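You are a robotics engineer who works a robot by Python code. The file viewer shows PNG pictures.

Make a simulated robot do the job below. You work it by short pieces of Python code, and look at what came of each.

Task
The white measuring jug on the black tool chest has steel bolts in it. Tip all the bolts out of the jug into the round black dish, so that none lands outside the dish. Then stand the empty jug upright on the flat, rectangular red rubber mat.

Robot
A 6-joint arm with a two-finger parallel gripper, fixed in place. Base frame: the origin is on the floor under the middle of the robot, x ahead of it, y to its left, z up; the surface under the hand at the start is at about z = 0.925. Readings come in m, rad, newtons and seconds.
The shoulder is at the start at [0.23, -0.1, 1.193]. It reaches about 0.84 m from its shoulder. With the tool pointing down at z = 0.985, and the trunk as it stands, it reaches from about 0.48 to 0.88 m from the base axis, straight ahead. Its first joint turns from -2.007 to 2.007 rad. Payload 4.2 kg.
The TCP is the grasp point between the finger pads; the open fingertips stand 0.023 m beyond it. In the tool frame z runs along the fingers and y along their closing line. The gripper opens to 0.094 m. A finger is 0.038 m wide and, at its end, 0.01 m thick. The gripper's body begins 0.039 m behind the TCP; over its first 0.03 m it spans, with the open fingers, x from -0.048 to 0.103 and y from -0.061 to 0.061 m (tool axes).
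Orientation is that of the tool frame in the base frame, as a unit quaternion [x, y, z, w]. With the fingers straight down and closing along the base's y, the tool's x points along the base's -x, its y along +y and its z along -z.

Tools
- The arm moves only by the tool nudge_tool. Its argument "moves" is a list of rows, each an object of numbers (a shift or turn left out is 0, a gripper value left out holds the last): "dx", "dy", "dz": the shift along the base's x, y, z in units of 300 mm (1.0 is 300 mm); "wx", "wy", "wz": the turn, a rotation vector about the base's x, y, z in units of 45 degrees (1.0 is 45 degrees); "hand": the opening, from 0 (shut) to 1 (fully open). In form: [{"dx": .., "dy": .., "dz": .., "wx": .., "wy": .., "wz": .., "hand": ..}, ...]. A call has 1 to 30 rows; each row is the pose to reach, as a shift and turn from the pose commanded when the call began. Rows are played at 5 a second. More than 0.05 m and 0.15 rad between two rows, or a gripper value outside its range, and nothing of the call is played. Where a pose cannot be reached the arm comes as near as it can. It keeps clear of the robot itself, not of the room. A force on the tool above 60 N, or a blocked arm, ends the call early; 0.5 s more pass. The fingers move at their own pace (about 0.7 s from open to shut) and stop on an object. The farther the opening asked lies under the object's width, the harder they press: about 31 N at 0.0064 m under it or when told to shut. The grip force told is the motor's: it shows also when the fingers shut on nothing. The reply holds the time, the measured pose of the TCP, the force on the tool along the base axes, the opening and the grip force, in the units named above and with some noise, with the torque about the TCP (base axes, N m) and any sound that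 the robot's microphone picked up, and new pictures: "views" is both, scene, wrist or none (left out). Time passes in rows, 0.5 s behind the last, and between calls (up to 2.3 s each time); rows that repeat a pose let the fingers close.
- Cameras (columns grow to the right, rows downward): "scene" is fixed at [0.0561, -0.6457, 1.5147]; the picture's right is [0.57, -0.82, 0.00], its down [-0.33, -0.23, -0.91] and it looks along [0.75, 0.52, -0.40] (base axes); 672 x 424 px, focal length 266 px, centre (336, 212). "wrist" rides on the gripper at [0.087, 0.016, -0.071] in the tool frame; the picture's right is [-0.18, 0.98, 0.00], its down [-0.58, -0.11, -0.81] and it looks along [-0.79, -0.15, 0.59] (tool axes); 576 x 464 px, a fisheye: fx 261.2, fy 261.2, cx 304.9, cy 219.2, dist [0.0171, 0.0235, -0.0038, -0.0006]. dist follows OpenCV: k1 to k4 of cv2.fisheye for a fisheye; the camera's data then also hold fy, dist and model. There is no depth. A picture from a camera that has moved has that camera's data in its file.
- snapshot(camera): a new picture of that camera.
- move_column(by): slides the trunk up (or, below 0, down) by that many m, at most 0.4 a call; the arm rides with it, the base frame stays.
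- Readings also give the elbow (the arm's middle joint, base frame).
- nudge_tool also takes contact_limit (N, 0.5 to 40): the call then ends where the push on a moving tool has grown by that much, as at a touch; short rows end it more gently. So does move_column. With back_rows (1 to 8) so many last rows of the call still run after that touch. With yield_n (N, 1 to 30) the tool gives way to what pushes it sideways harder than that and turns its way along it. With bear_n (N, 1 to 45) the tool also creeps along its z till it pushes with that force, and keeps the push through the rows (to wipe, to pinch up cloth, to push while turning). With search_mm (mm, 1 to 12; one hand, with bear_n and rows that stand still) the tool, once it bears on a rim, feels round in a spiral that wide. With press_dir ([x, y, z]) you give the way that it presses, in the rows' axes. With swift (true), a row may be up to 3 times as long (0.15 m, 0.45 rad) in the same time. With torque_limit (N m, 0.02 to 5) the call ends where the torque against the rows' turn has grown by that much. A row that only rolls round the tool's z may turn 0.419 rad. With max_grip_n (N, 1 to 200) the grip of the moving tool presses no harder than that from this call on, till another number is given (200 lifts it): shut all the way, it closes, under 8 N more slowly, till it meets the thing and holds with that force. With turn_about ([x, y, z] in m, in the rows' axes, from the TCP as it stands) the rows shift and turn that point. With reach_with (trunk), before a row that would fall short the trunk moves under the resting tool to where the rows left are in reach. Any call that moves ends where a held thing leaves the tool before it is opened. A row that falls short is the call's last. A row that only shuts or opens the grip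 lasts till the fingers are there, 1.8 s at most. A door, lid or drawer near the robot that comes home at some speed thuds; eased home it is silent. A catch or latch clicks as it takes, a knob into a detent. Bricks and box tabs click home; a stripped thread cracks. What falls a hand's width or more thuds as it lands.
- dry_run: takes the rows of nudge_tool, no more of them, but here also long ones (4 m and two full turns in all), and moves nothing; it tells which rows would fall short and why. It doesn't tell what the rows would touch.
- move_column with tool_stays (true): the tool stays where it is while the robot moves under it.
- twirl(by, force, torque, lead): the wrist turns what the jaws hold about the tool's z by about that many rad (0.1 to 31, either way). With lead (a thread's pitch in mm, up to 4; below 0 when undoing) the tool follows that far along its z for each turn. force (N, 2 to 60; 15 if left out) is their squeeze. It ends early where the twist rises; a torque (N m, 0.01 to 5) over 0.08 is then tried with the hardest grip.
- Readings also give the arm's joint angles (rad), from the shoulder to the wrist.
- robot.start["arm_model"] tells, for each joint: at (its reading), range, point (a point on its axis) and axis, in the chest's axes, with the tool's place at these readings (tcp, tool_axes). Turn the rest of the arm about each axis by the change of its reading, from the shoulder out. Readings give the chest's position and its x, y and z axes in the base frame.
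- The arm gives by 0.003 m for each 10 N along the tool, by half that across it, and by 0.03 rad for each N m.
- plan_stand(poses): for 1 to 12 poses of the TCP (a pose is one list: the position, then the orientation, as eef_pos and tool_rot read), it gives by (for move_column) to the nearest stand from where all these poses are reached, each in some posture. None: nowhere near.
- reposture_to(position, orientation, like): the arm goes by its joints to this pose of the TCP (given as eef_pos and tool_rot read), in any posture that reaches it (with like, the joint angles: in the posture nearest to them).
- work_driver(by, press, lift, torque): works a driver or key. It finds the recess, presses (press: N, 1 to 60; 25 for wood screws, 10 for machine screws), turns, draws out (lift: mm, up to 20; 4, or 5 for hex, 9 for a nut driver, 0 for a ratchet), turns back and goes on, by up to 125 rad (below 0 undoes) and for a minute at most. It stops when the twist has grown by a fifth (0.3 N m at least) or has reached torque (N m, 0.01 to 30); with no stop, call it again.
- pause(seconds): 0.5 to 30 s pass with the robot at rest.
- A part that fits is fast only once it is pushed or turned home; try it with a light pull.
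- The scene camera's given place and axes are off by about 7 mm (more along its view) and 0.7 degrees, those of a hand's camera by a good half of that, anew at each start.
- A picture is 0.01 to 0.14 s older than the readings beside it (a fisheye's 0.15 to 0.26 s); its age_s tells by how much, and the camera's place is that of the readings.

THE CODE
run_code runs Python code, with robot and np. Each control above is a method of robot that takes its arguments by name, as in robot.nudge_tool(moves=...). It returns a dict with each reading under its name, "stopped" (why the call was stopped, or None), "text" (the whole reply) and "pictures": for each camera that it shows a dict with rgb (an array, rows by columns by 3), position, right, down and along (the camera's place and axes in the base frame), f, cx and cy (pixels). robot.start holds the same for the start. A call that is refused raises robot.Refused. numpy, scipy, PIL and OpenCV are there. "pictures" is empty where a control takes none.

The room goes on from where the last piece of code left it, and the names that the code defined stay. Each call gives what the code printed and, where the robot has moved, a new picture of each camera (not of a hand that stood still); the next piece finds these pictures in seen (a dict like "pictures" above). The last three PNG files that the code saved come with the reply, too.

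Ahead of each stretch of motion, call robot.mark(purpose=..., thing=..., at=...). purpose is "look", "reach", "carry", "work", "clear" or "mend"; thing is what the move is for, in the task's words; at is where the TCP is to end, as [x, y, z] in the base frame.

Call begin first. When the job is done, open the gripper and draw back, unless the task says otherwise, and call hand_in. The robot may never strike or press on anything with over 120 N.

Request:
begin()

```text
The code runs in /workdir/runs/start0.
time_s: 0.0
eef_pos: [0.4962, -0.0042, 1.3635]
tool_rot: [0.0, 1.0, 0.002, 0.0]
force: [-0.4, -0.2, -0.7]
ft_torque: [0.01, -0.02, 0.02]
opening: 0.0939
finger_force: 0.1
joint angles: [-0.304, -0.117, 0.0, 1.862, -0.051, 1.41, 0.353]
elbow: [0.2248, -0.1007, 1.5458]
trunk travel left (down, up): [-0.788, 0.202]
chest position: [0.2091, 0.0018, 1.2006]
chest axes: [[0.9998, -0.0003, 0.0174], [0.0003, 1.0, 0.0], [-0.0174, 0.0, 0.9998]]
at 0 s; pictures: scene, wrist
```

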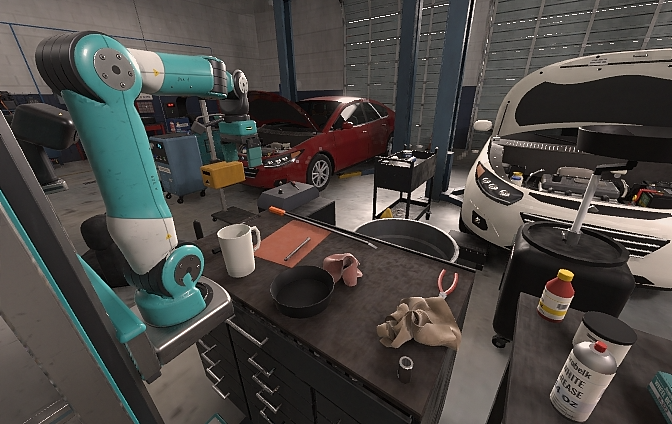

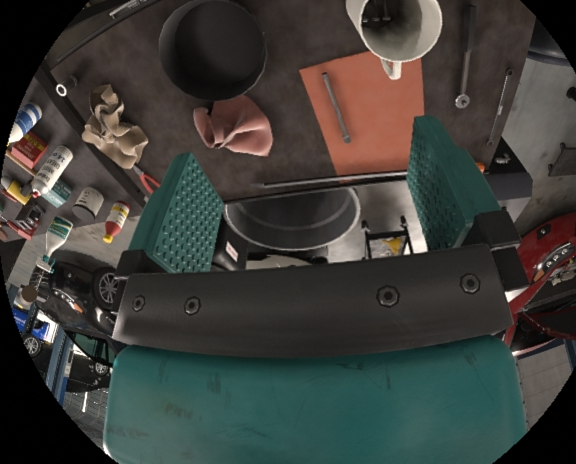

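```python
from PIL import Image
import cv2
S=robot.start
print({k:v for k,v in S.items() if k not in('pictures',)})
for k,p in S['pictures'].items():
    print(k,{a:b for a,b in p.items() if a!='rgb'})
def crop(p,x0,y0,x1,y1,s,name):
    im=Image.fromarray(np.asarray(p['rgb']).astype(np.uint8)).crop((x0,y0,x1,y1)).resize((int((x1-x0)*s),int((y1-y0)*s)),Image.BICUBIC)
    im.save(name)
crop(S['pictures']['scene'],190,190,390,330,6,'a.png')
crop(S['pictures']['wrist'],280,0,540,200,5,'b.png')
crop(S['pictures']['scene'],170,40,330,200,6,'c.png')
```

```text
{'stopped': None, 'text': 'time_s: 0.0\neef_pos: [0.4962, -0.0042, 1.3635]\ntool_rot: [0.0, 1.0, 0.002, 0.0]\nforce: [-0.4, -0.2, -0.7]\nft_torque: [0.01, -0.02, 0.02]\nopening: 0.0939\nfinger_force: 0.1\njoint angles: [-0.304, -0.117, 0.0, 1.862, -0.051, 1.41, 0.353]\nelbow: [0.2248, -0.1007, 1.5458]\ntrunk travel left (down, up): [-0.788, 0.202]\nchest position: [0.2091, 0.0018, 1.2006]\nchest axes: [[0.9998, -0.0003, 0.0174], [0.0003, 1.0, 0.0], [-0.0174, 0.0, 0.9998]]', 'time_s': 0.0, 'eef_pos': [0.4962, -0.0042, 1.3635], 'tool_rot': [0.0, 1.0, 0.002, 0.0], 'force': [-0.4, -0.2, -0.7], 'ft_torque': [0.01, -0.02, 0.02], 'opening': 0.0939, 'finger_force': 0.1, 'joint angles': [-0.304, -0.117, 0.0, 1.862, -0.051, 1.41, 0.353], 'elbow': [0.2248, -0.1007, 1.5458], 'trunk travel left (down, up)': [-0.788, 0.202], 'chest position': [0.2091, 0.0018, 1.2006], 'chest axes': [[0.9998, -0.0003, 0.0174], [0.0003, 1.0, 0.0], [-0.0174, 0.0, 0.9998]], 'arm_model': {'at': [-0.30439, -0.11659, 0.0, 1.86244, -0.04992, 1.41092, 0.35256], 'range': [[-1.95477, 1.95477], [-0.31416, 2.70526], [0.0, 0.0], [0.03491, 2.56563], [-1.46608, 1.46608], [-2.00713, 2.00713], [-3.00197, 3.00197]], 'point': [[0.0189, -0.1, -0.1088], [0.0207, -0.1, -0.0088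], [0.0108, -0.1036, 0.0956], [0.0226, -0.1013, 0.3428], [0.2485, -0.0303, 0.3341], [0.3185, -0.0042, 0.3196], [0.3161, -0.004, 0.2497]], 'axis': [[-0.0174, 0.0, -0.9998], [-0.2996, 0.954, 0.0052], [0.0, 0.0, 0.0], [-0.2996, 0.954, 0.0052], [-0.1833, -0.0522, -0.9817], [-0.3459, 0.9381, 0.0147], [-0.0345, 0.0029, -0.9994]], 'slides': [False, False, False, False, False, False, False], 'tcp': [0.3124, -0.0037, 0.1427], 'tool_axes': [[-0.9994, -0.001, 0.0345], [-0.0009, 1.0, 0.003], [-0.0345, 0.0029, -0.9994]]}}
scene {'position': array([ 0.0561, -0.6457,  1.5147]), 'right': array([ 0.571, -0.821,  0.   ]), 'down': array([-0.3322, -0.2311, -0.9144]), 'along': array([ 0.7507,  0.5221, -0.4047]), 'f': 265.9, 'cx': 336.0, 'cy': 212.0, 'age_s': 0.023}
wrist {'position': array([0.4088, 0.0117, 1.4336]), 'right': array([0.1837, 0.983 , 0.0037]), 'down': array([ 0.5809, -0.1115,  0.8063]), 'along': array([ 0.793 , -0.1459, -0.5916]), 'f': 261.2, 'cx': 304.9, 'cy': 219.2, 'fy': 261.2, 'dist': array([ 0.0171,  0.0235, -0.0038, -0.0006]), 'model': 'fisheye', 'age_s': 0.22}
at 0 s; pictures: a.png, b.png, c.png
```

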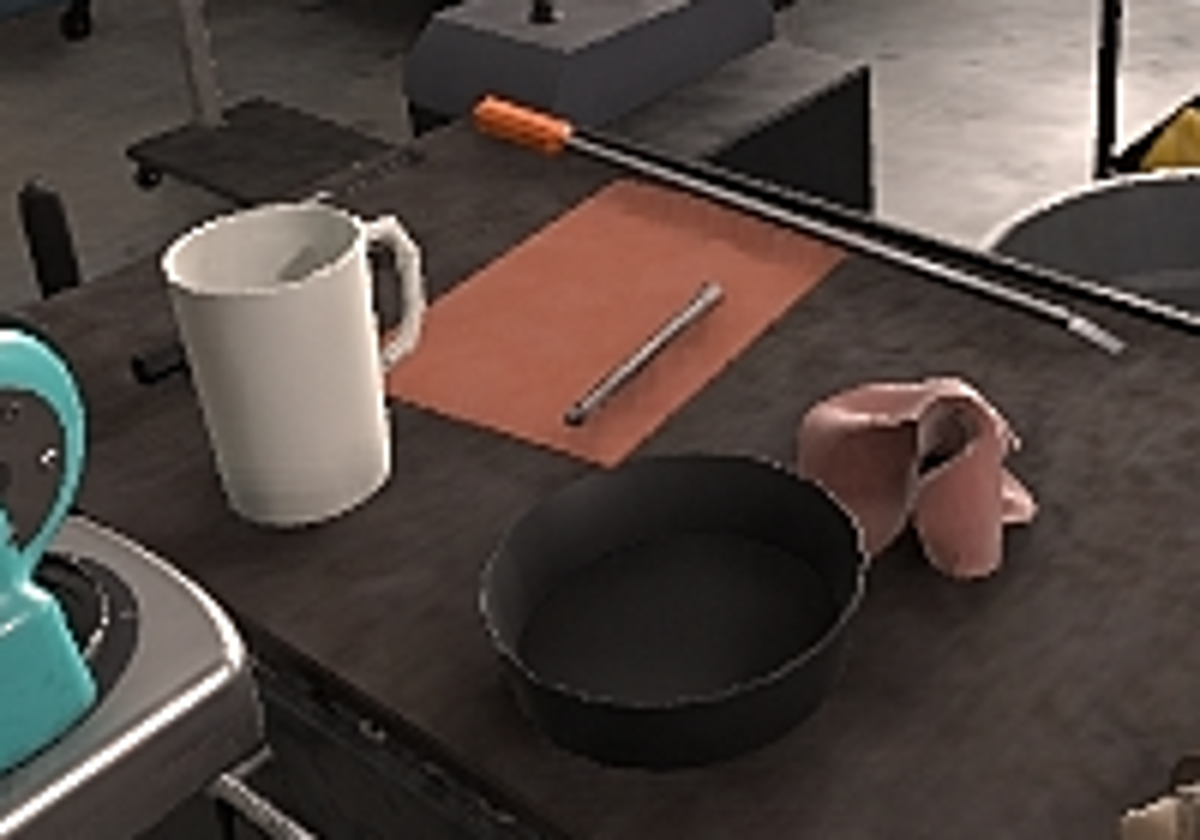

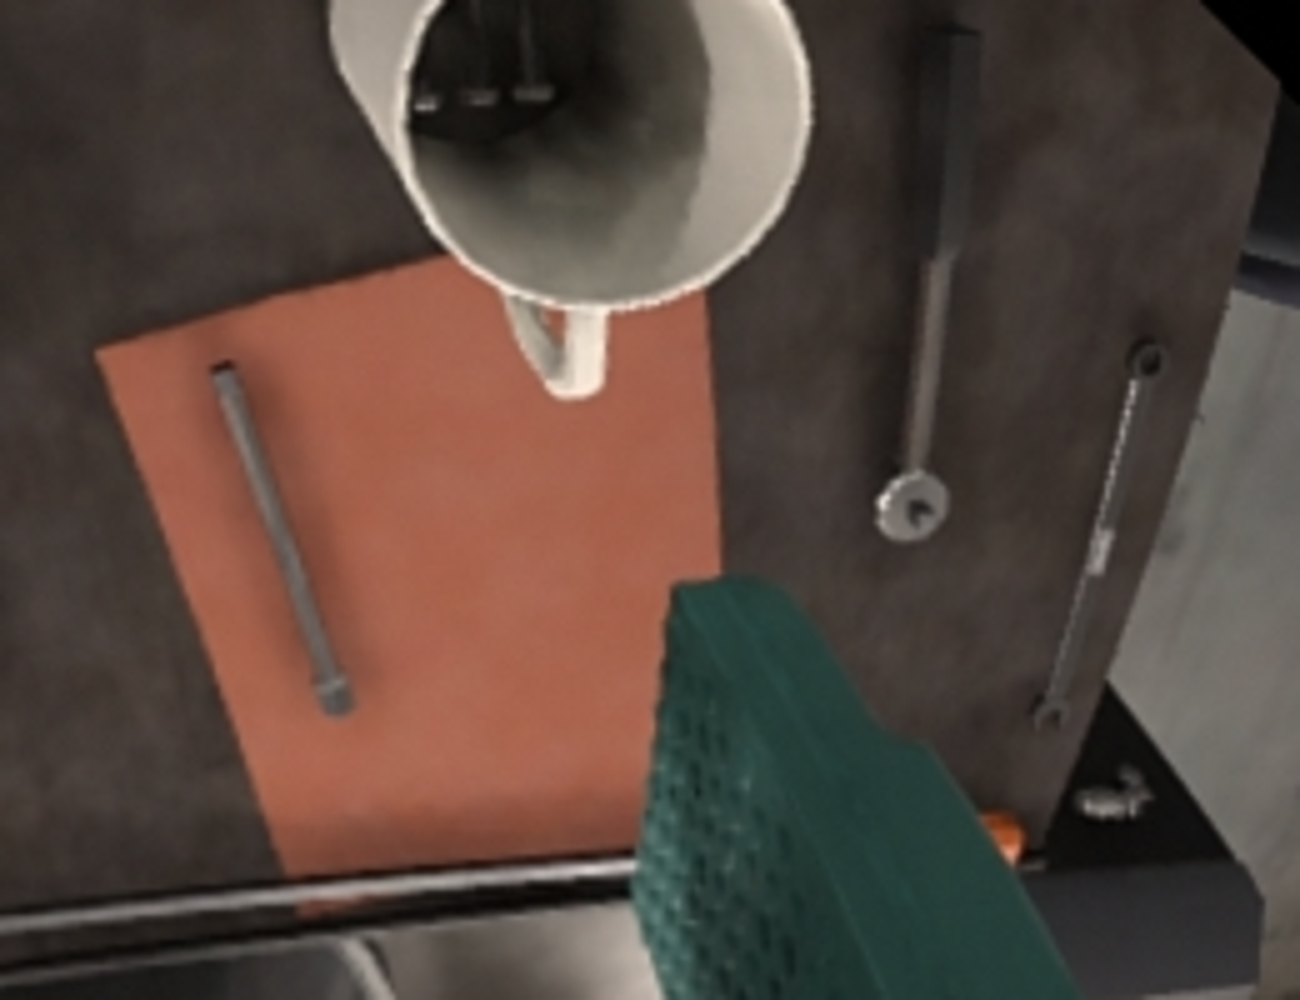

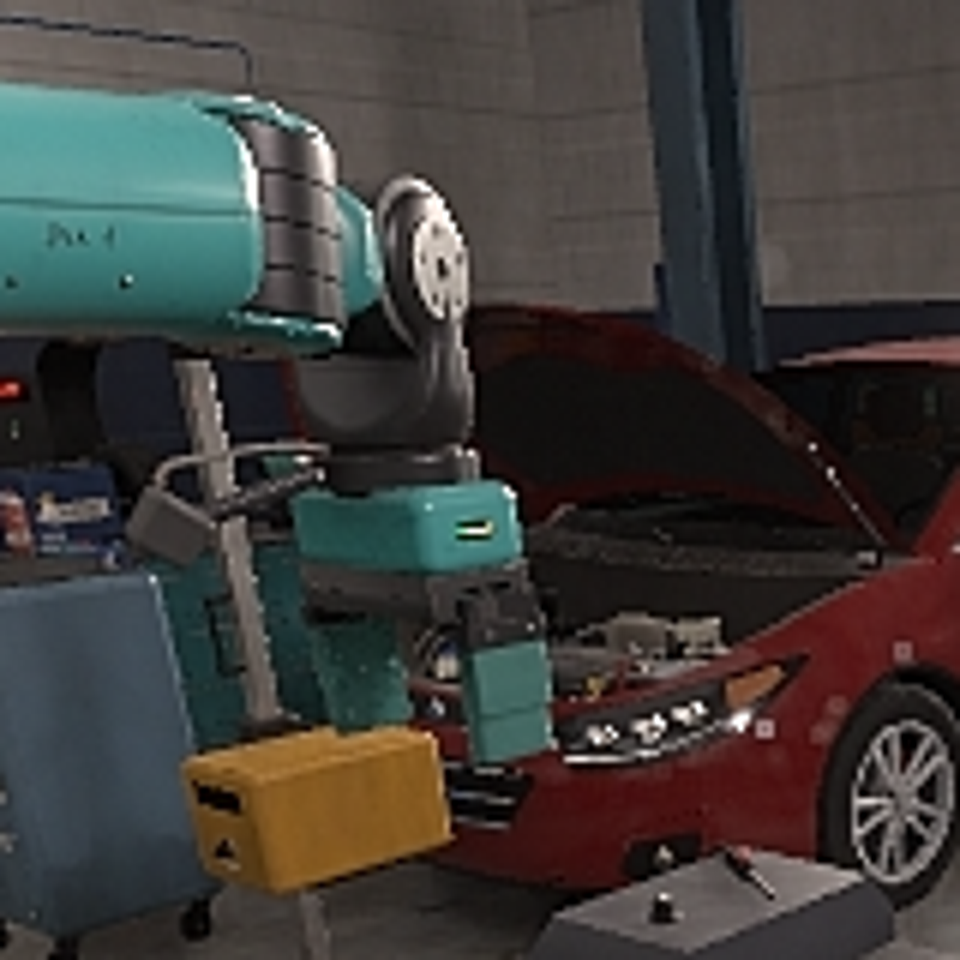

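```python
from scipy.spatial.transform import Rotation as R
from scipy.optimize import least_squares
def ray(p,u,v):
    if p.get('model')=='fisheye':
        x=(u-p['cx'])/p['f'];y=(v-p['cy'])/p['fy'];td=np.hypot(x,y);t=td;k=p['dist']
        for _ in range(20):
            t=td/(1+k[0]*t**2+k[1]*t**4+k[2]*t**6+k[3]*t**8)
        d=np.array([np.sin(t)*x/td,np.sin(t)*y/td,np.cos(t)])
    else:
        d=np.array([(u-p['cx'])/p['f'],(v-p['cy'])/p['f'],1]);d/=np.linalg.norm(d)
    return np.array(p['position']),d[0]*np.array(p['right'])+d[1]*np.array(p['down'])+d[2]*np.array(p['along'])
def proj(p,P):
    P=np.atleast_2d(P)-np.array(p['position'])
    x=P@p['right'];y=P@p['down'];z=P@p['along']
    if p.get('model')=='fisheye':
        r=np.hypot(x,y);t=np.arctan2(r,z);k=p['dist'];td=t*(1+k[0]*t**2+k[1]*t**4+k[2]*t**6+k[3]*t**8)
        return np.c_[p['cx']+p['f']*td*x/r,p['cy']+p['fy']*td*y/r]
    return np.c_[p['cx']+p['f']*x/z,p['cy']+p['f']*y/z]
def onz(p,u,v,z):
    o,d=ray(p,u,v);return o+d*(z-o[2])/d[2]
def tri(*obs):
    A=np.zeros((3,3));b=np.zeros(3);rs=[ray(*o) for o in obs]
    for o,d in rs:
        M=np.eye(3)-np.outer(d,d);A+=M;b+=M@o
    X=np.linalg.solve(A,b)
    return X.round(4),[round(np.linalg.norm(np.cross(X-o,d)),4) for o,d in rs]
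sc=S['pictures']['scene'];wr=S['pictures']['wrist']
A=lambda x,y:(190+x/6-.5,190+y/6-.5)
B=lambda x,y:(280+x/5-.5,y/5-.5)
print('mat near right',tri((sc,*A(612,466)),(wr,*B(96,352))))
print('bar near',tri((sc,*A(574,416)),(wr,*B(222,370))))
print('bar far',tri((sc,*A(716,288)),(wr,*B(340,712))))
print('handle top',tri((sc,*A(388,220)),(wr,*B(582,372))))
for n,q in dict(m1=(612,466),m2=(847,256),m3=(615,182),m4=(385,395)).items(): print(n,onz(sc,*A(*q),0.927))
for n,q in dict(m1=(96,352),m2=(298,915),m3=(706,290),m4=(722,570),m5=(445,255),b1=(222,370),b2=(340,712)).items(): print(n,onz(wr,*B(*q),0.927))
def fitcircle(obs,x0,fixz=None):
    def res(x):
        z=x[2] if fixz is None else fixz
        return [np.linalg.norm(onz(p,u,v,z)[:2]-x[:2])-x[3] for p,u,v in obs]
    r=least_squares(res,x0);return r.x.round(4),np.round(r.fun,4)
rimS=[A(*q) for q in [(163,262),(185,285),(225,292),(290,282),(345,255),(362,228),(345,209),(305,203),(250,209),(195,230)]]
rimW=[B(*q) for q in [(430,0),(400,70),(394,130),(420,210),(480,275),(560,306),(620,310),(700,290),(770,235),(805,160),(812,100),(800,40),(780,0)]]
print(fitcircle([(sc,*q) for q in rimS]+[(wr,*q) for q in rimW],[.5,.1,1.07,.05]))
for z in (1.06,1.07,1.08,1.09):
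    print(z,fitcircle([(sc,*q) for q in rimS],[.5,.1,1.07,.05],z)[0],fitcircle([(wr,*q) for q in rimW],[.5,.1,1.07,.05],z)[0])
botS=[A(*q) for q in [(228,505),(250,521),(285,526),(330,518),(370,498),(389,475)]]
print(fitcircle([(sc,*q) for q in botS],[.5,.1,1.07,.05],.925))
crop(wr,140,0,300,170,6,'a.png')
crop(sc,205,215,275,285,14,'b.png')
crop(wr,335,0,455,90,10,'c.png')
```

```text
mat near right (array([ 0.6148, -0.042 ,  0.9292]), [np.float64(0.016), np.float64(0.016)])
bar near (array([0.6287, 0.0049, 0.9391]), [np.float64(0.0175), np.float64(0.0175)])
bar far (array([0.8122, 0.0389, 0.9337]), [np.float64(0.0157), np.float64(0.0157)])
handle top (array([0.5891, 0.1116, 1.0651]), [np.float64(0.0172), np.float64(0.0172)])
m1 [ 0.63569822 -0.04105273  0.927     ]
m2 [9.41339078e-01 2.54321174e-04 9.27000000e-01]
m3 [0.93624749 0.24087487 0.927     ]
m4 [0.60775467 0.13828353 0.927     ]
m1 [ 0.60038855 -0.03452843  0.927     ]
m2 [0.93623065 0.01182724 0.927     ]
m3 [0.6002162  0.21056362 0.927     ]
m4 [0.73717663 0.22939594 0.927     ]
m5 [0.57920302 0.10441626 0.927     ]
b1 [0.61688949 0.0128911  0.927     ]
b2 [0.79893682 0.04471339 0.927     ]
(array([0.5055, 0.1148, 1.0878, 0.054 ]), array([-0.0175, -0.0119, -0.0036,  0.0048,  0.0122,  0.017 ,  0.0168,
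        0.0097, -0.0014, -0.0146,  0.0076,  0.0026, -0.0014, -0.0081,
       -0.0137, -0.0162, -0.0143, -0.0082, -0.0005,  0.0052,  0.0092,
        0.0123,  0.014 ]))
1.06 [0.5502 0.1536 1.0787 0.0567] [0.4969 0.1288 1.07   0.0593]
1.07 [0.5394 0.136  1.07   0.0555] [0.4945 0.1256 1.0701 0.0578]
1.08 [0.5285 0.1184 1.07   0.0542] [0.4921 0.1225 1.1807 0.0562]
1.09 [0.5176 0.1009 1.07   0.053 ] [0.4898 0.1194 1.0742 0.0546]
(array([0.5236, 0.1067, 2.2561, 0.0488]), array([ 0.    , -0.    ,  0.0001, -0.0001,  0.0002, -0.0001]))
at 0 s; pictures: a.png, b.png, c.png
```

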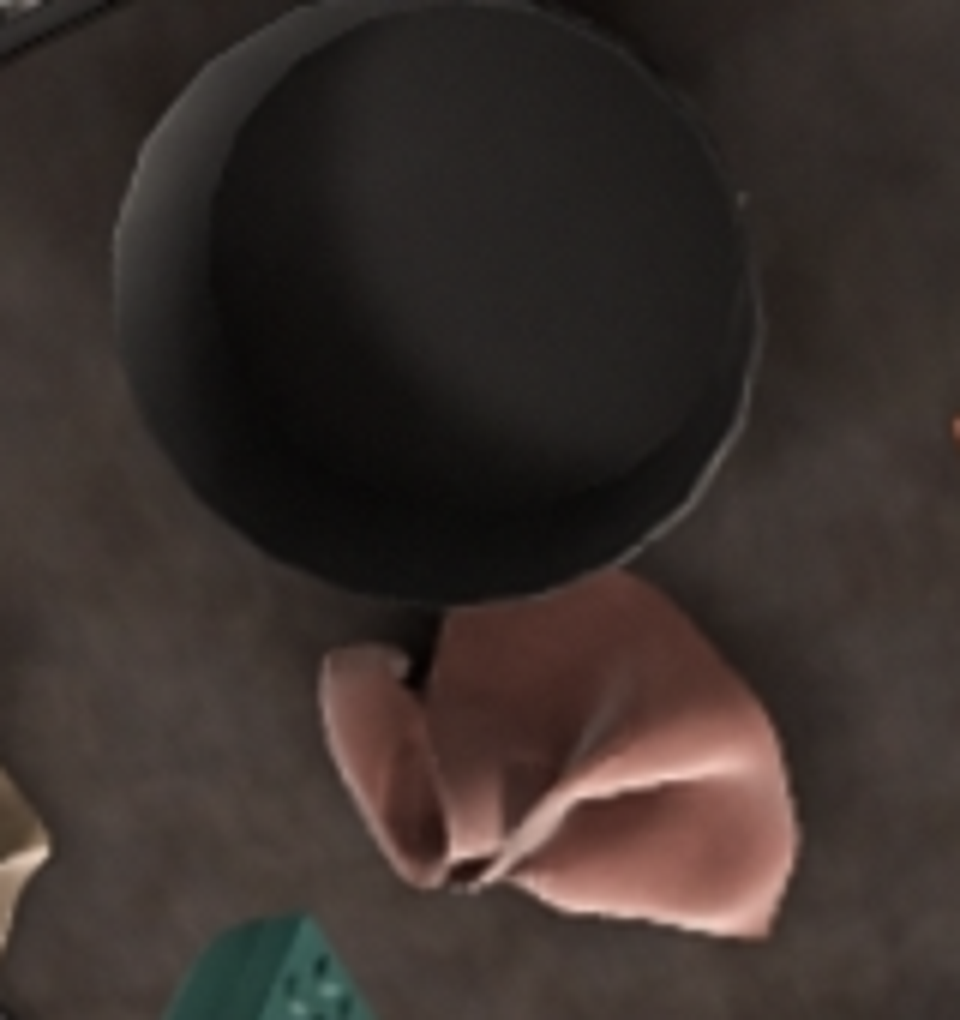

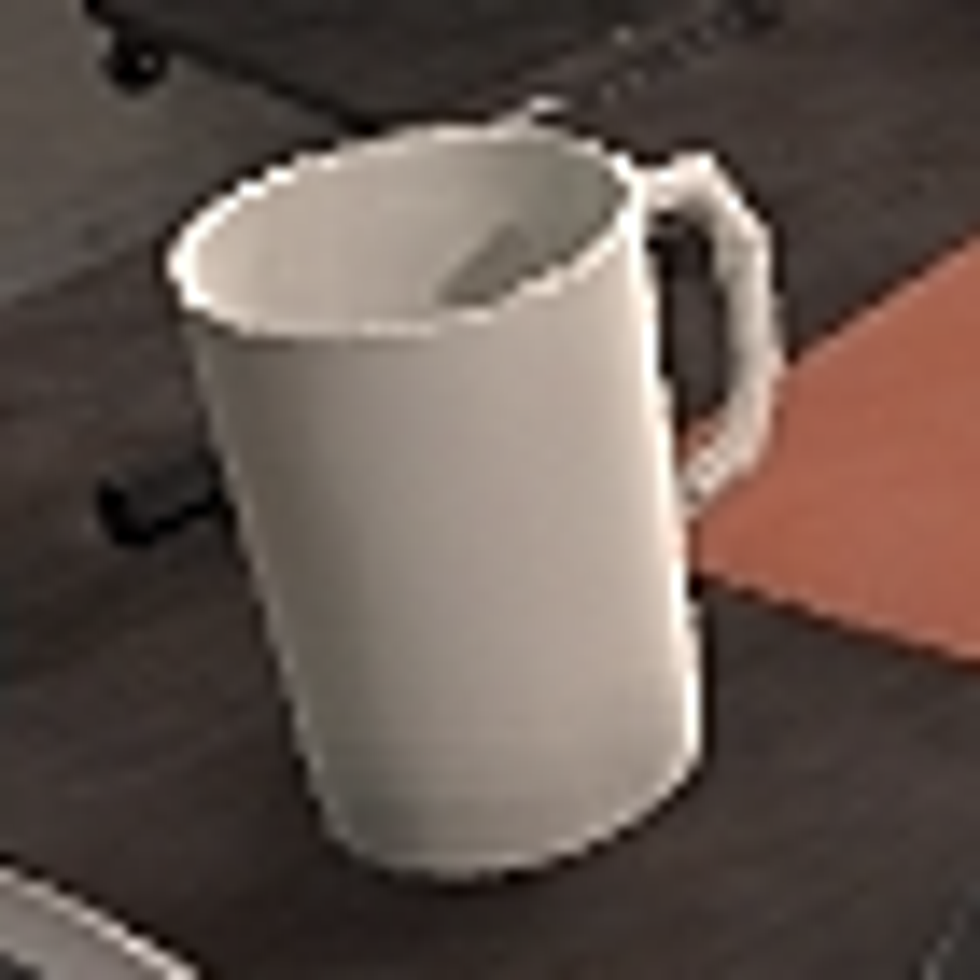

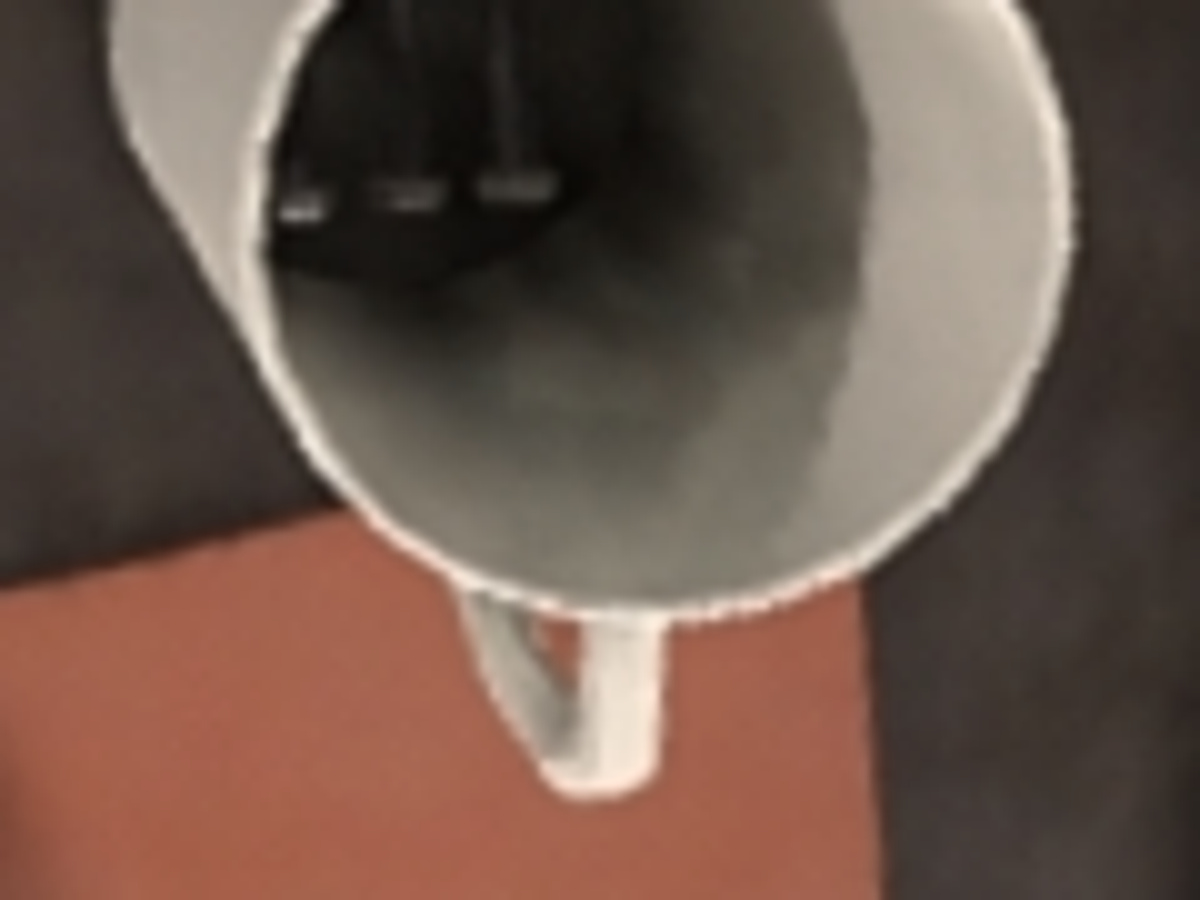

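```python
from PIL import ImageDraw
def pose(r): return np.array(r['eef_pos']),R.from_quat(r['tool_rot'])
def overlay(p,lines,box,s,name,gamma=1):
    x0,y0,x1,y1=box
    a=(255*(np.asarray(p['rgb'])/255.)**gamma).astype(np.uint8)
    im=Image.fromarray(a).crop(box).resize((int((x1-x0)*s),int((y1-y0)*s)),Image.BICUBIC)
    d=ImageDraw.Draw(im)
    for L in lines:
        q=(proj(p,np.array(L))+.5-[x0,y0])*s
        if len(q)==1: d.ellipse([q[0,0]-3,q[0,1]-3,q[0,0]+3,q[0,1]+3],outline='red')
        else: d.line([tuple(x) for x in q],fill='red',width=1)
    im.save(name)
def fingers(r):
    P,Rt=pose(r);o=r['opening']/2;out=[]
    for s in(1,-1):
        out.append(P+Rt.apply([[.019,s*o,-.039],[.019,s*o,.023],[-.019,s*o,.023],[-.019,s*o,-.039]]))
        out.append(P+Rt.apply([[.019,s*o,.023],[.019,s*(o+.01),.023],[-.019,s*(o+.01),.023],[-.019,s*o,.023]]))
    return out
def avg(cam,n=6):
    ps=[robot.snapshot(camera=cam)['pictures'][cam] for _ in range(n)]
    p=dict(ps[-1]);p['rgb']=np.mean([q['rgb'] for q in ps],0);return p
sc0=avg('scene',3);wr0=avg('wrist',3)
print(wr0['position'],wr0['along'])
overlay(wr0,fingers(S),(100,80,540,320),3,'a.png')
overlay(sc0,fingers(S),(190,80,290,180),10,'b.png')
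C0=np.array(S['chest position']);CA=np.array(S['chest axes'])
am=S['arm_model']
pts=[C0+np.array(p)@CA for p in am['point']];axs=[np.array(a)@CA for a in am['axis']]
print(np.round(pts,4),C0+np.array(am['tcp'])@CA)
```

```text
[0.4088 0.0117 1.4336] [ 0.793  -0.1459 -0.5916]
[[ 0.2299 -0.0982  1.0922]
 [ 0.2299 -0.0982  1.1922]
 [ 0.2182 -0.1018  1.2964]
 [ 0.2257 -0.0995  1.5437]
 [ 0.4517 -0.0286  1.539 ]
 [ 0.522  -0.0025  1.5257]
 [ 0.5208 -0.0023  1.4558]] [ 0.51895343 -0.00199372  1.34870722]
at 0 s; pictures: a.png, b.png
```

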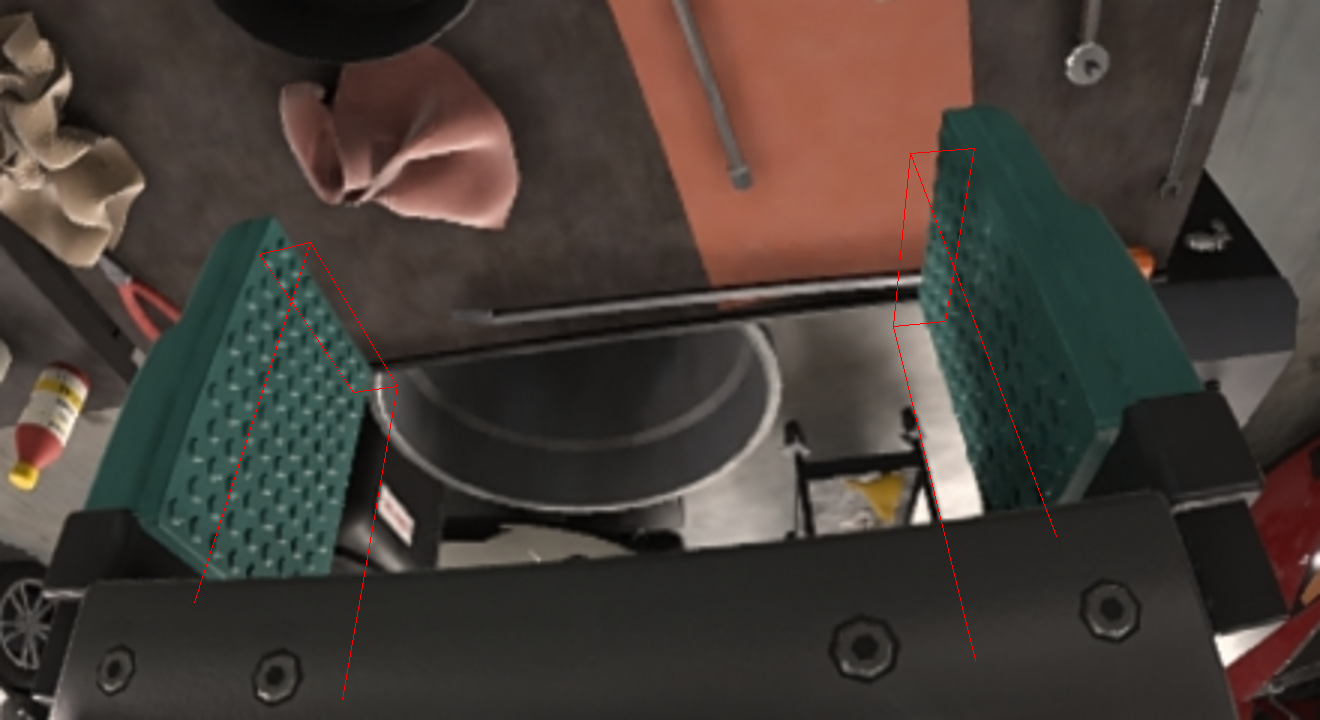

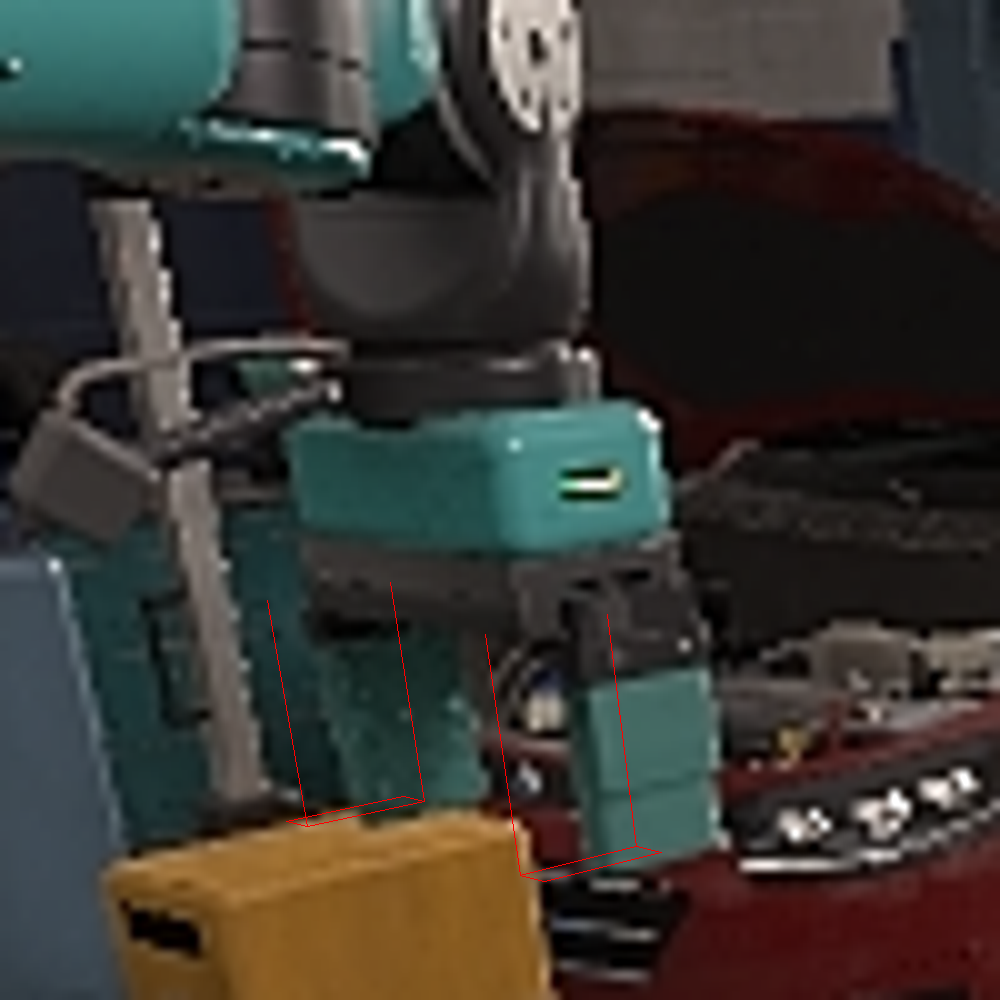

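```python
overlay(sc0,[],(255,230,485,395),5,'a.png',.7)
overlay(wr0,[],(30,0,290,220),5,'b.png',.7)
overlay(sc0,[],(90,200,300,424),5,'c.png',.6)
```

```text
at 0 s; pictures: a.png, b.png, c.png
```

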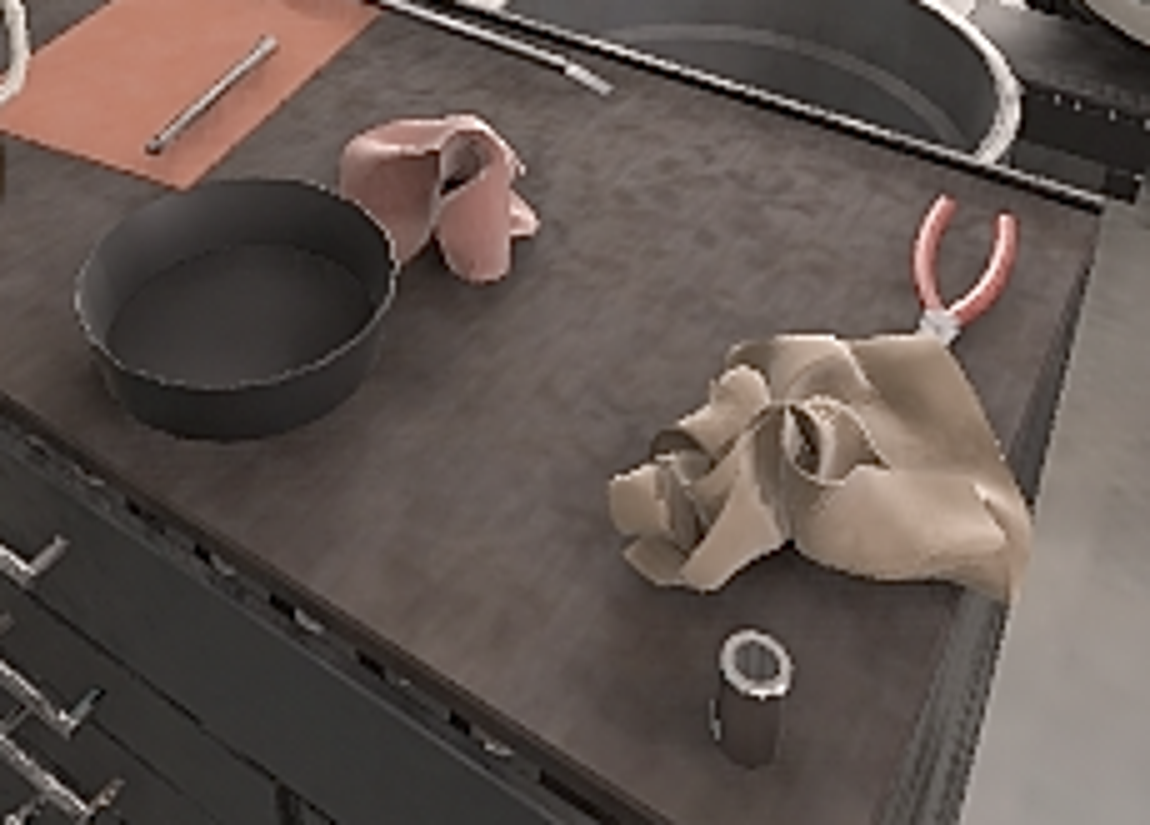

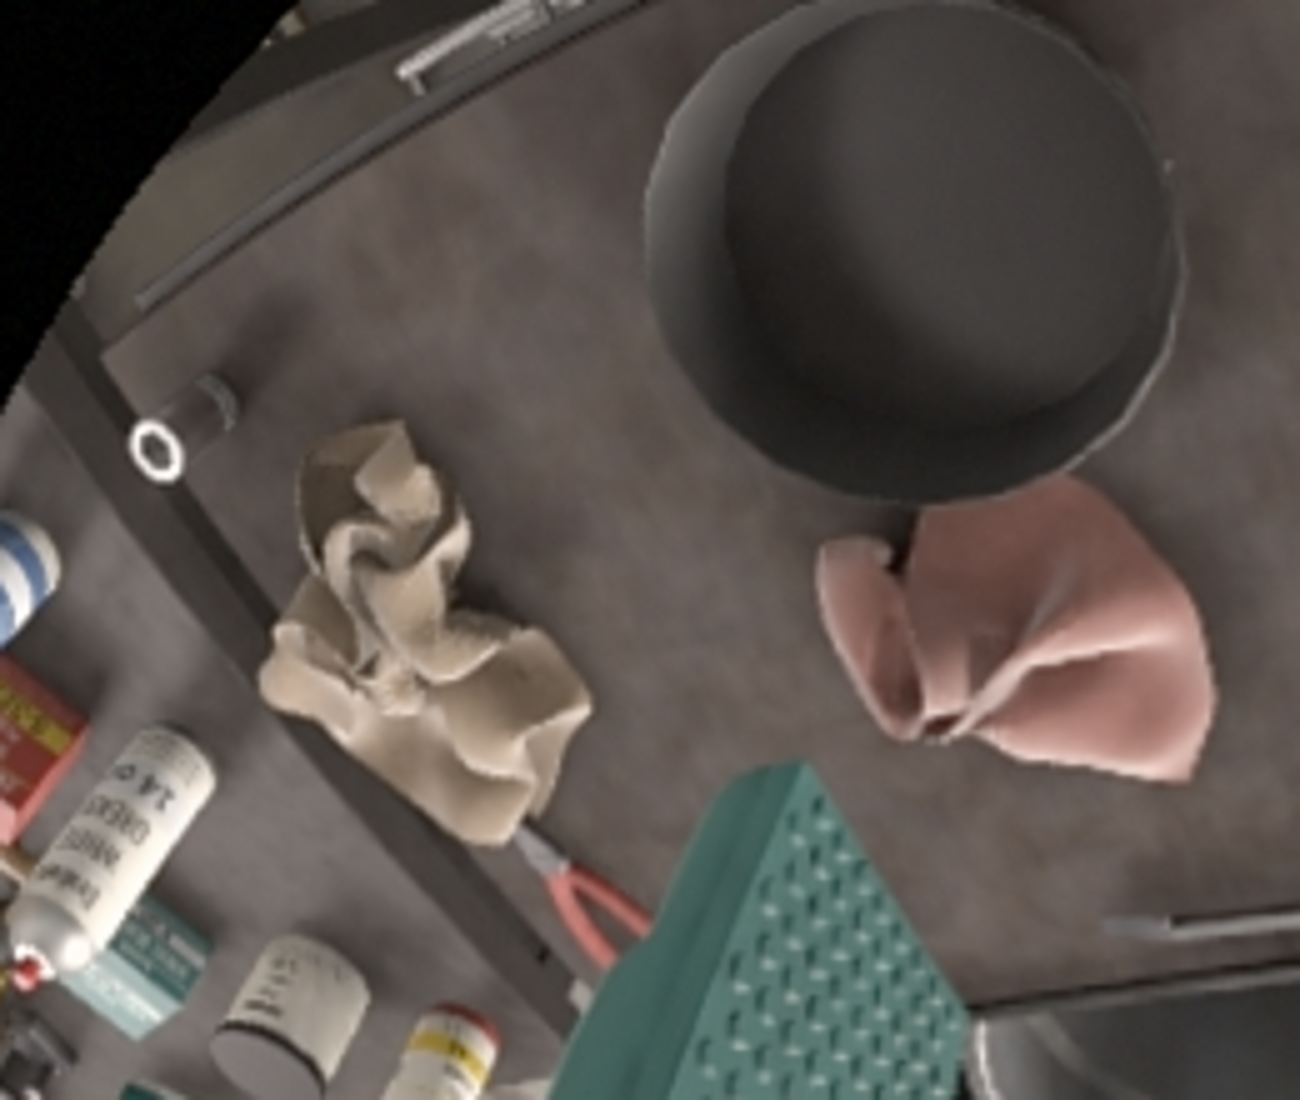

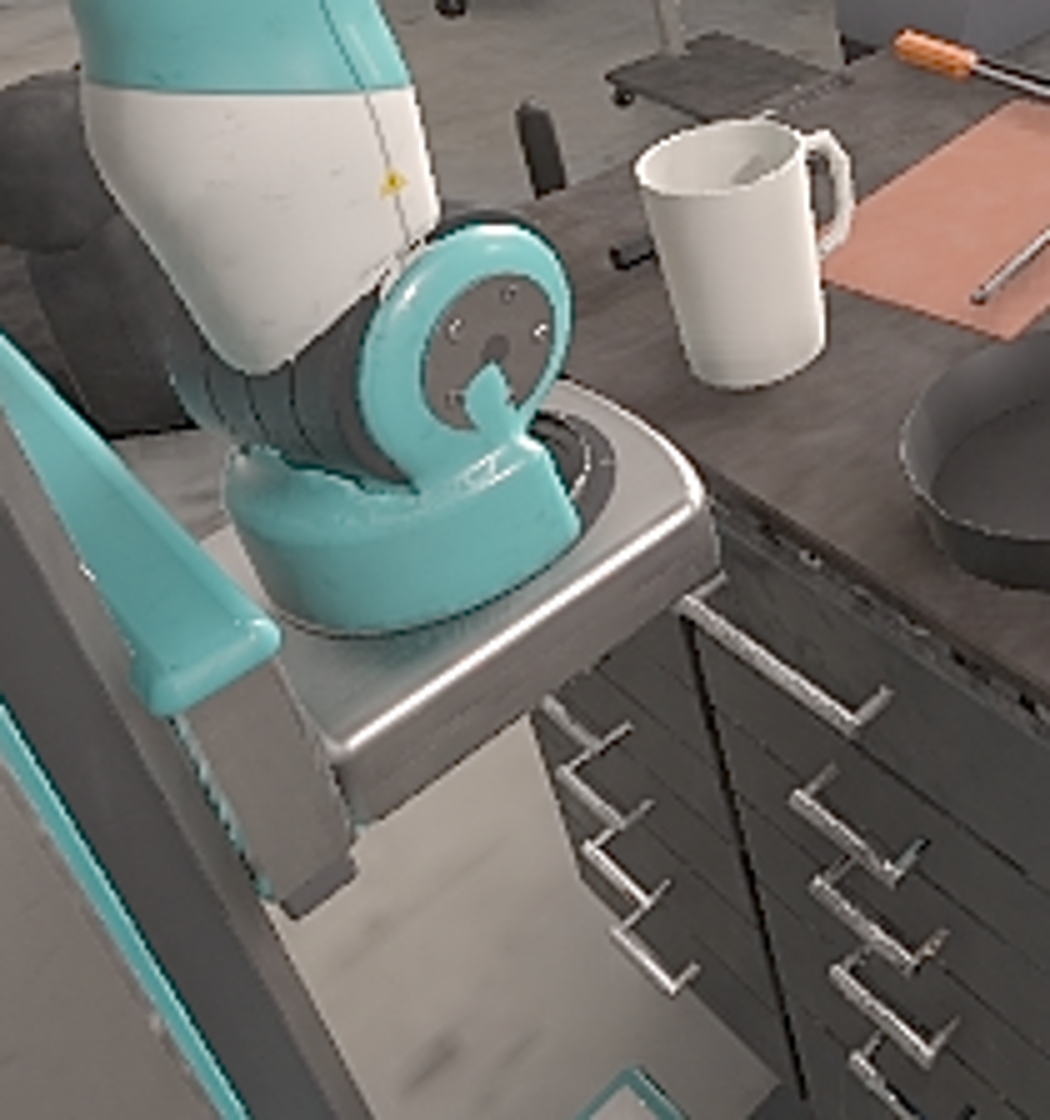

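```python
def Z(x0,y0,s): return lambda x,y:(x0+x/s-.5,y0+y/s-.5)
def corr(p,e):
    # e: rotation (camera axes) and shift (camera axes)
    M=np.array([p['right'],p['down'],p['along']]).T
    M2=M@R.from_rotvec(e[:3]).as_matrix()
    q=dict(p);q['position']=np.array(p['position'])+M@e[3:];q['right'],q['down'],q['along']=M2.T
    return q
A2=Z(255,230,5);B2=Z(30,0,5);F=Z(100,80,3);G=Z(190,80,10);J=Z(205,215,14);K=Z(335,0,10)
views={'s0':sc0,'w0':wr0}
points={
 'mat1':[('s0',A(612,466)),('w0',B(96,352))],
 'bar1':[('s0',A(574,418)),('w0',B(222,368))],
 'bar2':[('s0',A(716,288)),('w0',B(340,712))],
 'sock':[('s0',A2(756,663)),('w0',B2(157,450))],
 'pry':[('s0',A2(567,68)),('w0',B2(1170,927))],
 'plier':[('s0',A2(948,313)),('w0',B2(562,875))],
 'spray':[('s0',(600,345)),('w0',B2(25,972))],
 'cap':[('s0',(565.5,273)),('w0',(108,240))],
}
P0,R0=pose(S);o=.047
known=[('w0',P0+R0.apply(q),F(*u)) for q,u in [([.019,-o,.023],(273,218)),([-.019,-o,.023],(372,375)),([.019,o,.023],(945,112)),([-.019,o,.023],(918,295))]]
known+=[('s0',P0+R0.apply(q),G(*u)) for q,u in [([.019,-o-.01,.023],(600,876)),([-.019,-o-.01,.023],(722,850))]]
circles={'rim':([('s0',q) for q in rimS]+[('w0',q) for q in rimW],[.51,.11,1.08,.054]),
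 'bot':([('s0',q) for q in botS]+[('w0',K(*q)) for q in[(110,5),(108,50),(115,100)]],[.51,.11,.925,.049]),
 'dish':([('s0',A2(*q)) for q in[(77,300),(92,345),(130,372),(200,389),(280,381),(350,342),(392,290),(396,250),(370,212),(310,183),(240,179),(165,197),(105,243)]]+[('w0',B2(*q)) for q in[(780,10),(700,70),(660,150),(644,240),(670,375),(760,455),(860,498),(960,502),(1070,468),(1135,405),(1180,310),(1178,225)]],[.53,-.17,.98,.1]),
 'dishb':([('s0',A2(*q)) for q in[(110,330),(150,280),(210,252),(270,243),(330,256),(365,290)]]+[('w0',B2(*q)) for q in[(725,200),(740,130),(800,45),(900,3),(1040,40),(1110,105)]],[.53,-.17,.93,.085])}
def bundle(verbose=True,wk=1.5):
    pn=list(points);cn=list(circles)
    x0=np.r_[np.zeros(12),np.concatenate([tri(*[(views[v],*u) for v,u in points[n]])[0] for n in pn]),np.concatenate([circles[n][1] for n in cn])]
    def un(x):
        V={k:corr(p,x[:6] if k[0]=='s' else x[6:12]) for k,p in views.items()}
        Pt={n:x[12+3*i:15+3*i] for i,n in enumerate(pn)};b=12+3*len(pn)
        Ci={n:x[b+4*i:b+4*i+4] for i,n in enumerate(cn)}
        return V,Pt,Ci
    def res(x,show=False):
        V,Pt,Ci=un(x);r=list(x[:12]/np.array([.012]*3+[.007,.007,.014]+[.007]*3+[.004,.004,.008]))
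        for n in pn:
            e=np.concatenate([proj(V[v],Pt[n])[0]-u for v,u in points[n]]);r+=list(e/(1.5 if n in('spray','cap') else .6))
            if show:print(n,Pt[n].round(4),e.round(1))
        for v,P,u in known:
            e=proj(V[v],P)[0]-u;r+=list(e/(wk if v[0]=='w' else .7))
            if show:print('known',v,e.round(1))
        for n in cn:
            c=Ci[n];ee=[]
            for v,u in circles[n][0]:
                X=onz(V[v],*u,c[2]);d=X[:2]-c[:2];a=np.arctan2(d[1],d[0])
                q=proj(V[v],[[c[0]+c[3]*np.cos(t),c[1]+c[3]*np.sin(t),c[2]] for t in(a,a+.01)]);t=q[1]-q[0];t/=np.linalg.norm(t);w=u-q[0]
                ee.append(t[0]*w[1]-t[1]*w[0])
            r+=list(np.array(ee)/.8)
            if show:print(n,c.round(4),np.round(ee,1))
        r+=list((Ci['rim'][:2]-Ci['bot'][:2])/.001)+list((Ci['dish'][:2]-Ci['dishb'][:2])/.001)
        r+=[(Ci['bot'][2]-.925)/.004,(Pt['mat1'][2]-Ci['bot'][2]-.001)/.002,(Pt['bar1'][2]-Pt['bar2'][2])/.002,(Pt['bar1'][2]-Pt['mat1'][2]-.007)/.003,(Ci['dishb'][2]-Ci['bot'][2]-.003)/.003,(Pt['plier'][2]-Ci['bot'][2]-.008)/.004,(Pt['pry'][2]-Ci['bot'][2]-.01)/.006]
        return np.array(r)
    s=least_squares(res,x0,x_scale=.01)
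    if verbose: res(s.x,True);print(s.x[:12].round(4),s.cost)
    return s.x[:6],s.x[6:12],*un(s.x)
es,ew,V,Pt,Ci=bundle()
```

```text
mat1 [ 0.6114 -0.0345  0.9287] [ 0.1 -0.   0.  -0.1]
bar1 [0.6239 0.012  0.9377] [-0.3  0.4 -0.   0.2]
bar2 [0.801  0.0427 0.9382] [0.1 0.3 0.1 0. ]
sock [ 0.4535 -0.5355  0.9751] [ 0.  -0.  -0.  -0.1]
pry [ 0.9045 -0.1927  0.9375] [ 0.  0.  0. -0.]
plier [ 0.7809 -0.5351  0.933 ] [-0.1  0.  -0.1  0.1]
spray [ 0.6389 -0.8497  1.0574] [-0.2  0.3 -0.   0.5]
cap [ 0.9544 -0.8224  1.0204] [ 0.1 -0.3  0.  -0.4]
known w0 [ 0.2 -1.3]
known w0 [ 1.  -0.3]
known w0 [-1.  -1.4]
known w0 [-0.1  3.6]
known s0 [0.3 0.1]
known s0 [-0.6 -0.3]
rim [0.5023 0.1172 1.0878 0.054 ] [ 0.1 -0.1  0.1 -0.1 -0.3  0.   0.2 -0.1 -0.2 -0.3 -0.1  0.1  0.5  0.2
 -0.1 -0.7 -0.4  0.4  0.8  0.2  0.  -0.3 -0.5]
bot [0.5022 0.1174 0.9268 0.0488] [ 0.2  0.2  0.2  0.2  0.3  0.1 -0.2 -0.1 -0.1]
dish [ 0.5215 -0.1722  0.9759  0.0984] [-0.   0.5  0.2  0.1  0.1 -0.9 -0.4  0.2  0.1  0.1 -0.1 -0.1 -0.9  0.2
  0.3 -1.1 -0.9  1.9 -0.1 -0.2 -0.4  0.6  0.1  0.6 -0.4]
dishb [ 0.5208 -0.1727  0.9317  0.0838] [ 0.4 -0.1 -0.2  0.3  0.6 -0.1 -0.6 -0.4  0.9  1.3 -0.7 -1. ]
[-0.0078 -0.0142  0.0139 -0.0035  0.0005 -0.0079 -0.0052  0.0005  0.0043
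  0.0004  0.0011  0.0133] 24.147417064478137
at 0 s; pictures: none, as the robot has not moved
```

```python
jc=Ci['rim'][:2].copy()
for q,z in [((582,625),1.078),((665,628),1.078),((582,740),1.076),((660,745),1.076),((600,800),1.06),((465,600),.99),((530,612),.99)]:
    X=onz(V['w0'],*K(*q),z);d=X[:2]-jc;print(q,X.round(4),np.hypot(*d).round(4),np.degrees(np.arctan2(d[1],d[0])).round(1))
def onplane(p,u,P,n):
    o,d=ray(p,*u);return o+d*((P-o)@n)/(d@n)
for az in(0,-5,-8):
  a=np.radians(az);n=np.array([-np.sin(a),np.cos(a),0]);print(az)
  for q in[(645,190),(695,178),(742,245),(755,365),(738,450),(690,500)]:
    X=onplane(V['s0'],J(*q),np.r_[jc,1],n);print(q,np.hypot(*(X[:2]-jc)).round(4),X[2].round(4))
for n,q in dict(m1=(612,466),m2=(847,256),m3=(615,182),m4=(385,395),m5=(428,312)).items(): print(n,onz(V['s0'],*A(*q),0.9287).round(3))
for n,q in dict(m1=(96,352),m2=(298,915),m3=(706,290),m4=(722,570),m5=(445,255),r1=(950,35),r2=(912,508)).items(): print(n,onz(V['w0'],*B(*q),0.9287).round(3))
print('rag',tri((V['s0'],*A2(470,118)),(V['w0'],*B2(950,735))))
print('platform',[onz(V['s0'],*Z(90,200,5)(*q),1.092).round(3) for q in[(700,500),(340,750),(570,380)]])
```

```text
(582, 625) [0.5594 0.1075 1.078 ] 0.0579 -9.7
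(665, 628) [0.5606 0.1194 1.078 ] 0.0583 2.1
(582, 740) [0.5779 0.108  1.076 ] 0.0761 -6.9
(660, 745) [0.5795 0.1196 1.076 ] 0.0772 1.8
(600, 800) [0.5953 0.1153 1.06  ] 0.093 -1.1
(465, 600) [0.5883 0.1115 0.99  ] 0.0862 -3.8
(530, 612) [0.5914 0.1229 0.99  ] 0.0893 3.6
0
(645, 190) 0.068 1.0664
(695, 178) 0.0838 1.0631
(742, 245) 0.095 1.0377
(755, 365) 0.0931 1.001
(738, 450) 0.0833 0.9788
(690, 500) 0.0656 0.972
-5
(645, 190) 0.0644 1.0697
(695, 178) 0.0792 1.0672
(742, 245) 0.0898 1.0426
(755, 365) 0.0879 1.0062
(738, 450) 0.0788 0.9837
(690, 500) 0.0622 0.9759
-8
(645, 190) 0.0627 1.0716
(695, 178) 0.077 1.0695
(742, 245) 0.0872 1.0453
(755, 365) 0.0854 1.0091
(738, 450) 0.0765 0.9863
(690, 500) 0.0605 0.978
m1 [ 0.611 -0.034  0.929]
m2 [0.908 0.004 0.929]
m3 [0.906 0.246 0.929]
m4 [0.584 0.148 0.929]
m5 [0.673 0.209 0.929]
m1 [ 0.612 -0.035  0.929]
m2 [0.945 0.01  0.929]
m3 [0.612 0.207 0.929]
m4 [0.748 0.226 0.929]
m5 [0.591 0.102 0.929]
r1 [0.506 0.302 0.929]
r2 [0.719 0.318 0.929]
rag (array([ 0.7076, -0.2218,  1.0043]), [np.float64(0.0014), np.float64(0.0014)])
platform [array([ 0.287, -0.172,  1.092]), array([ 0.133, -0.176,  1.092]), array([ 0.302, -0.039,  1.092])]
at 0 s; pictures: none, as the robot has not moved
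```

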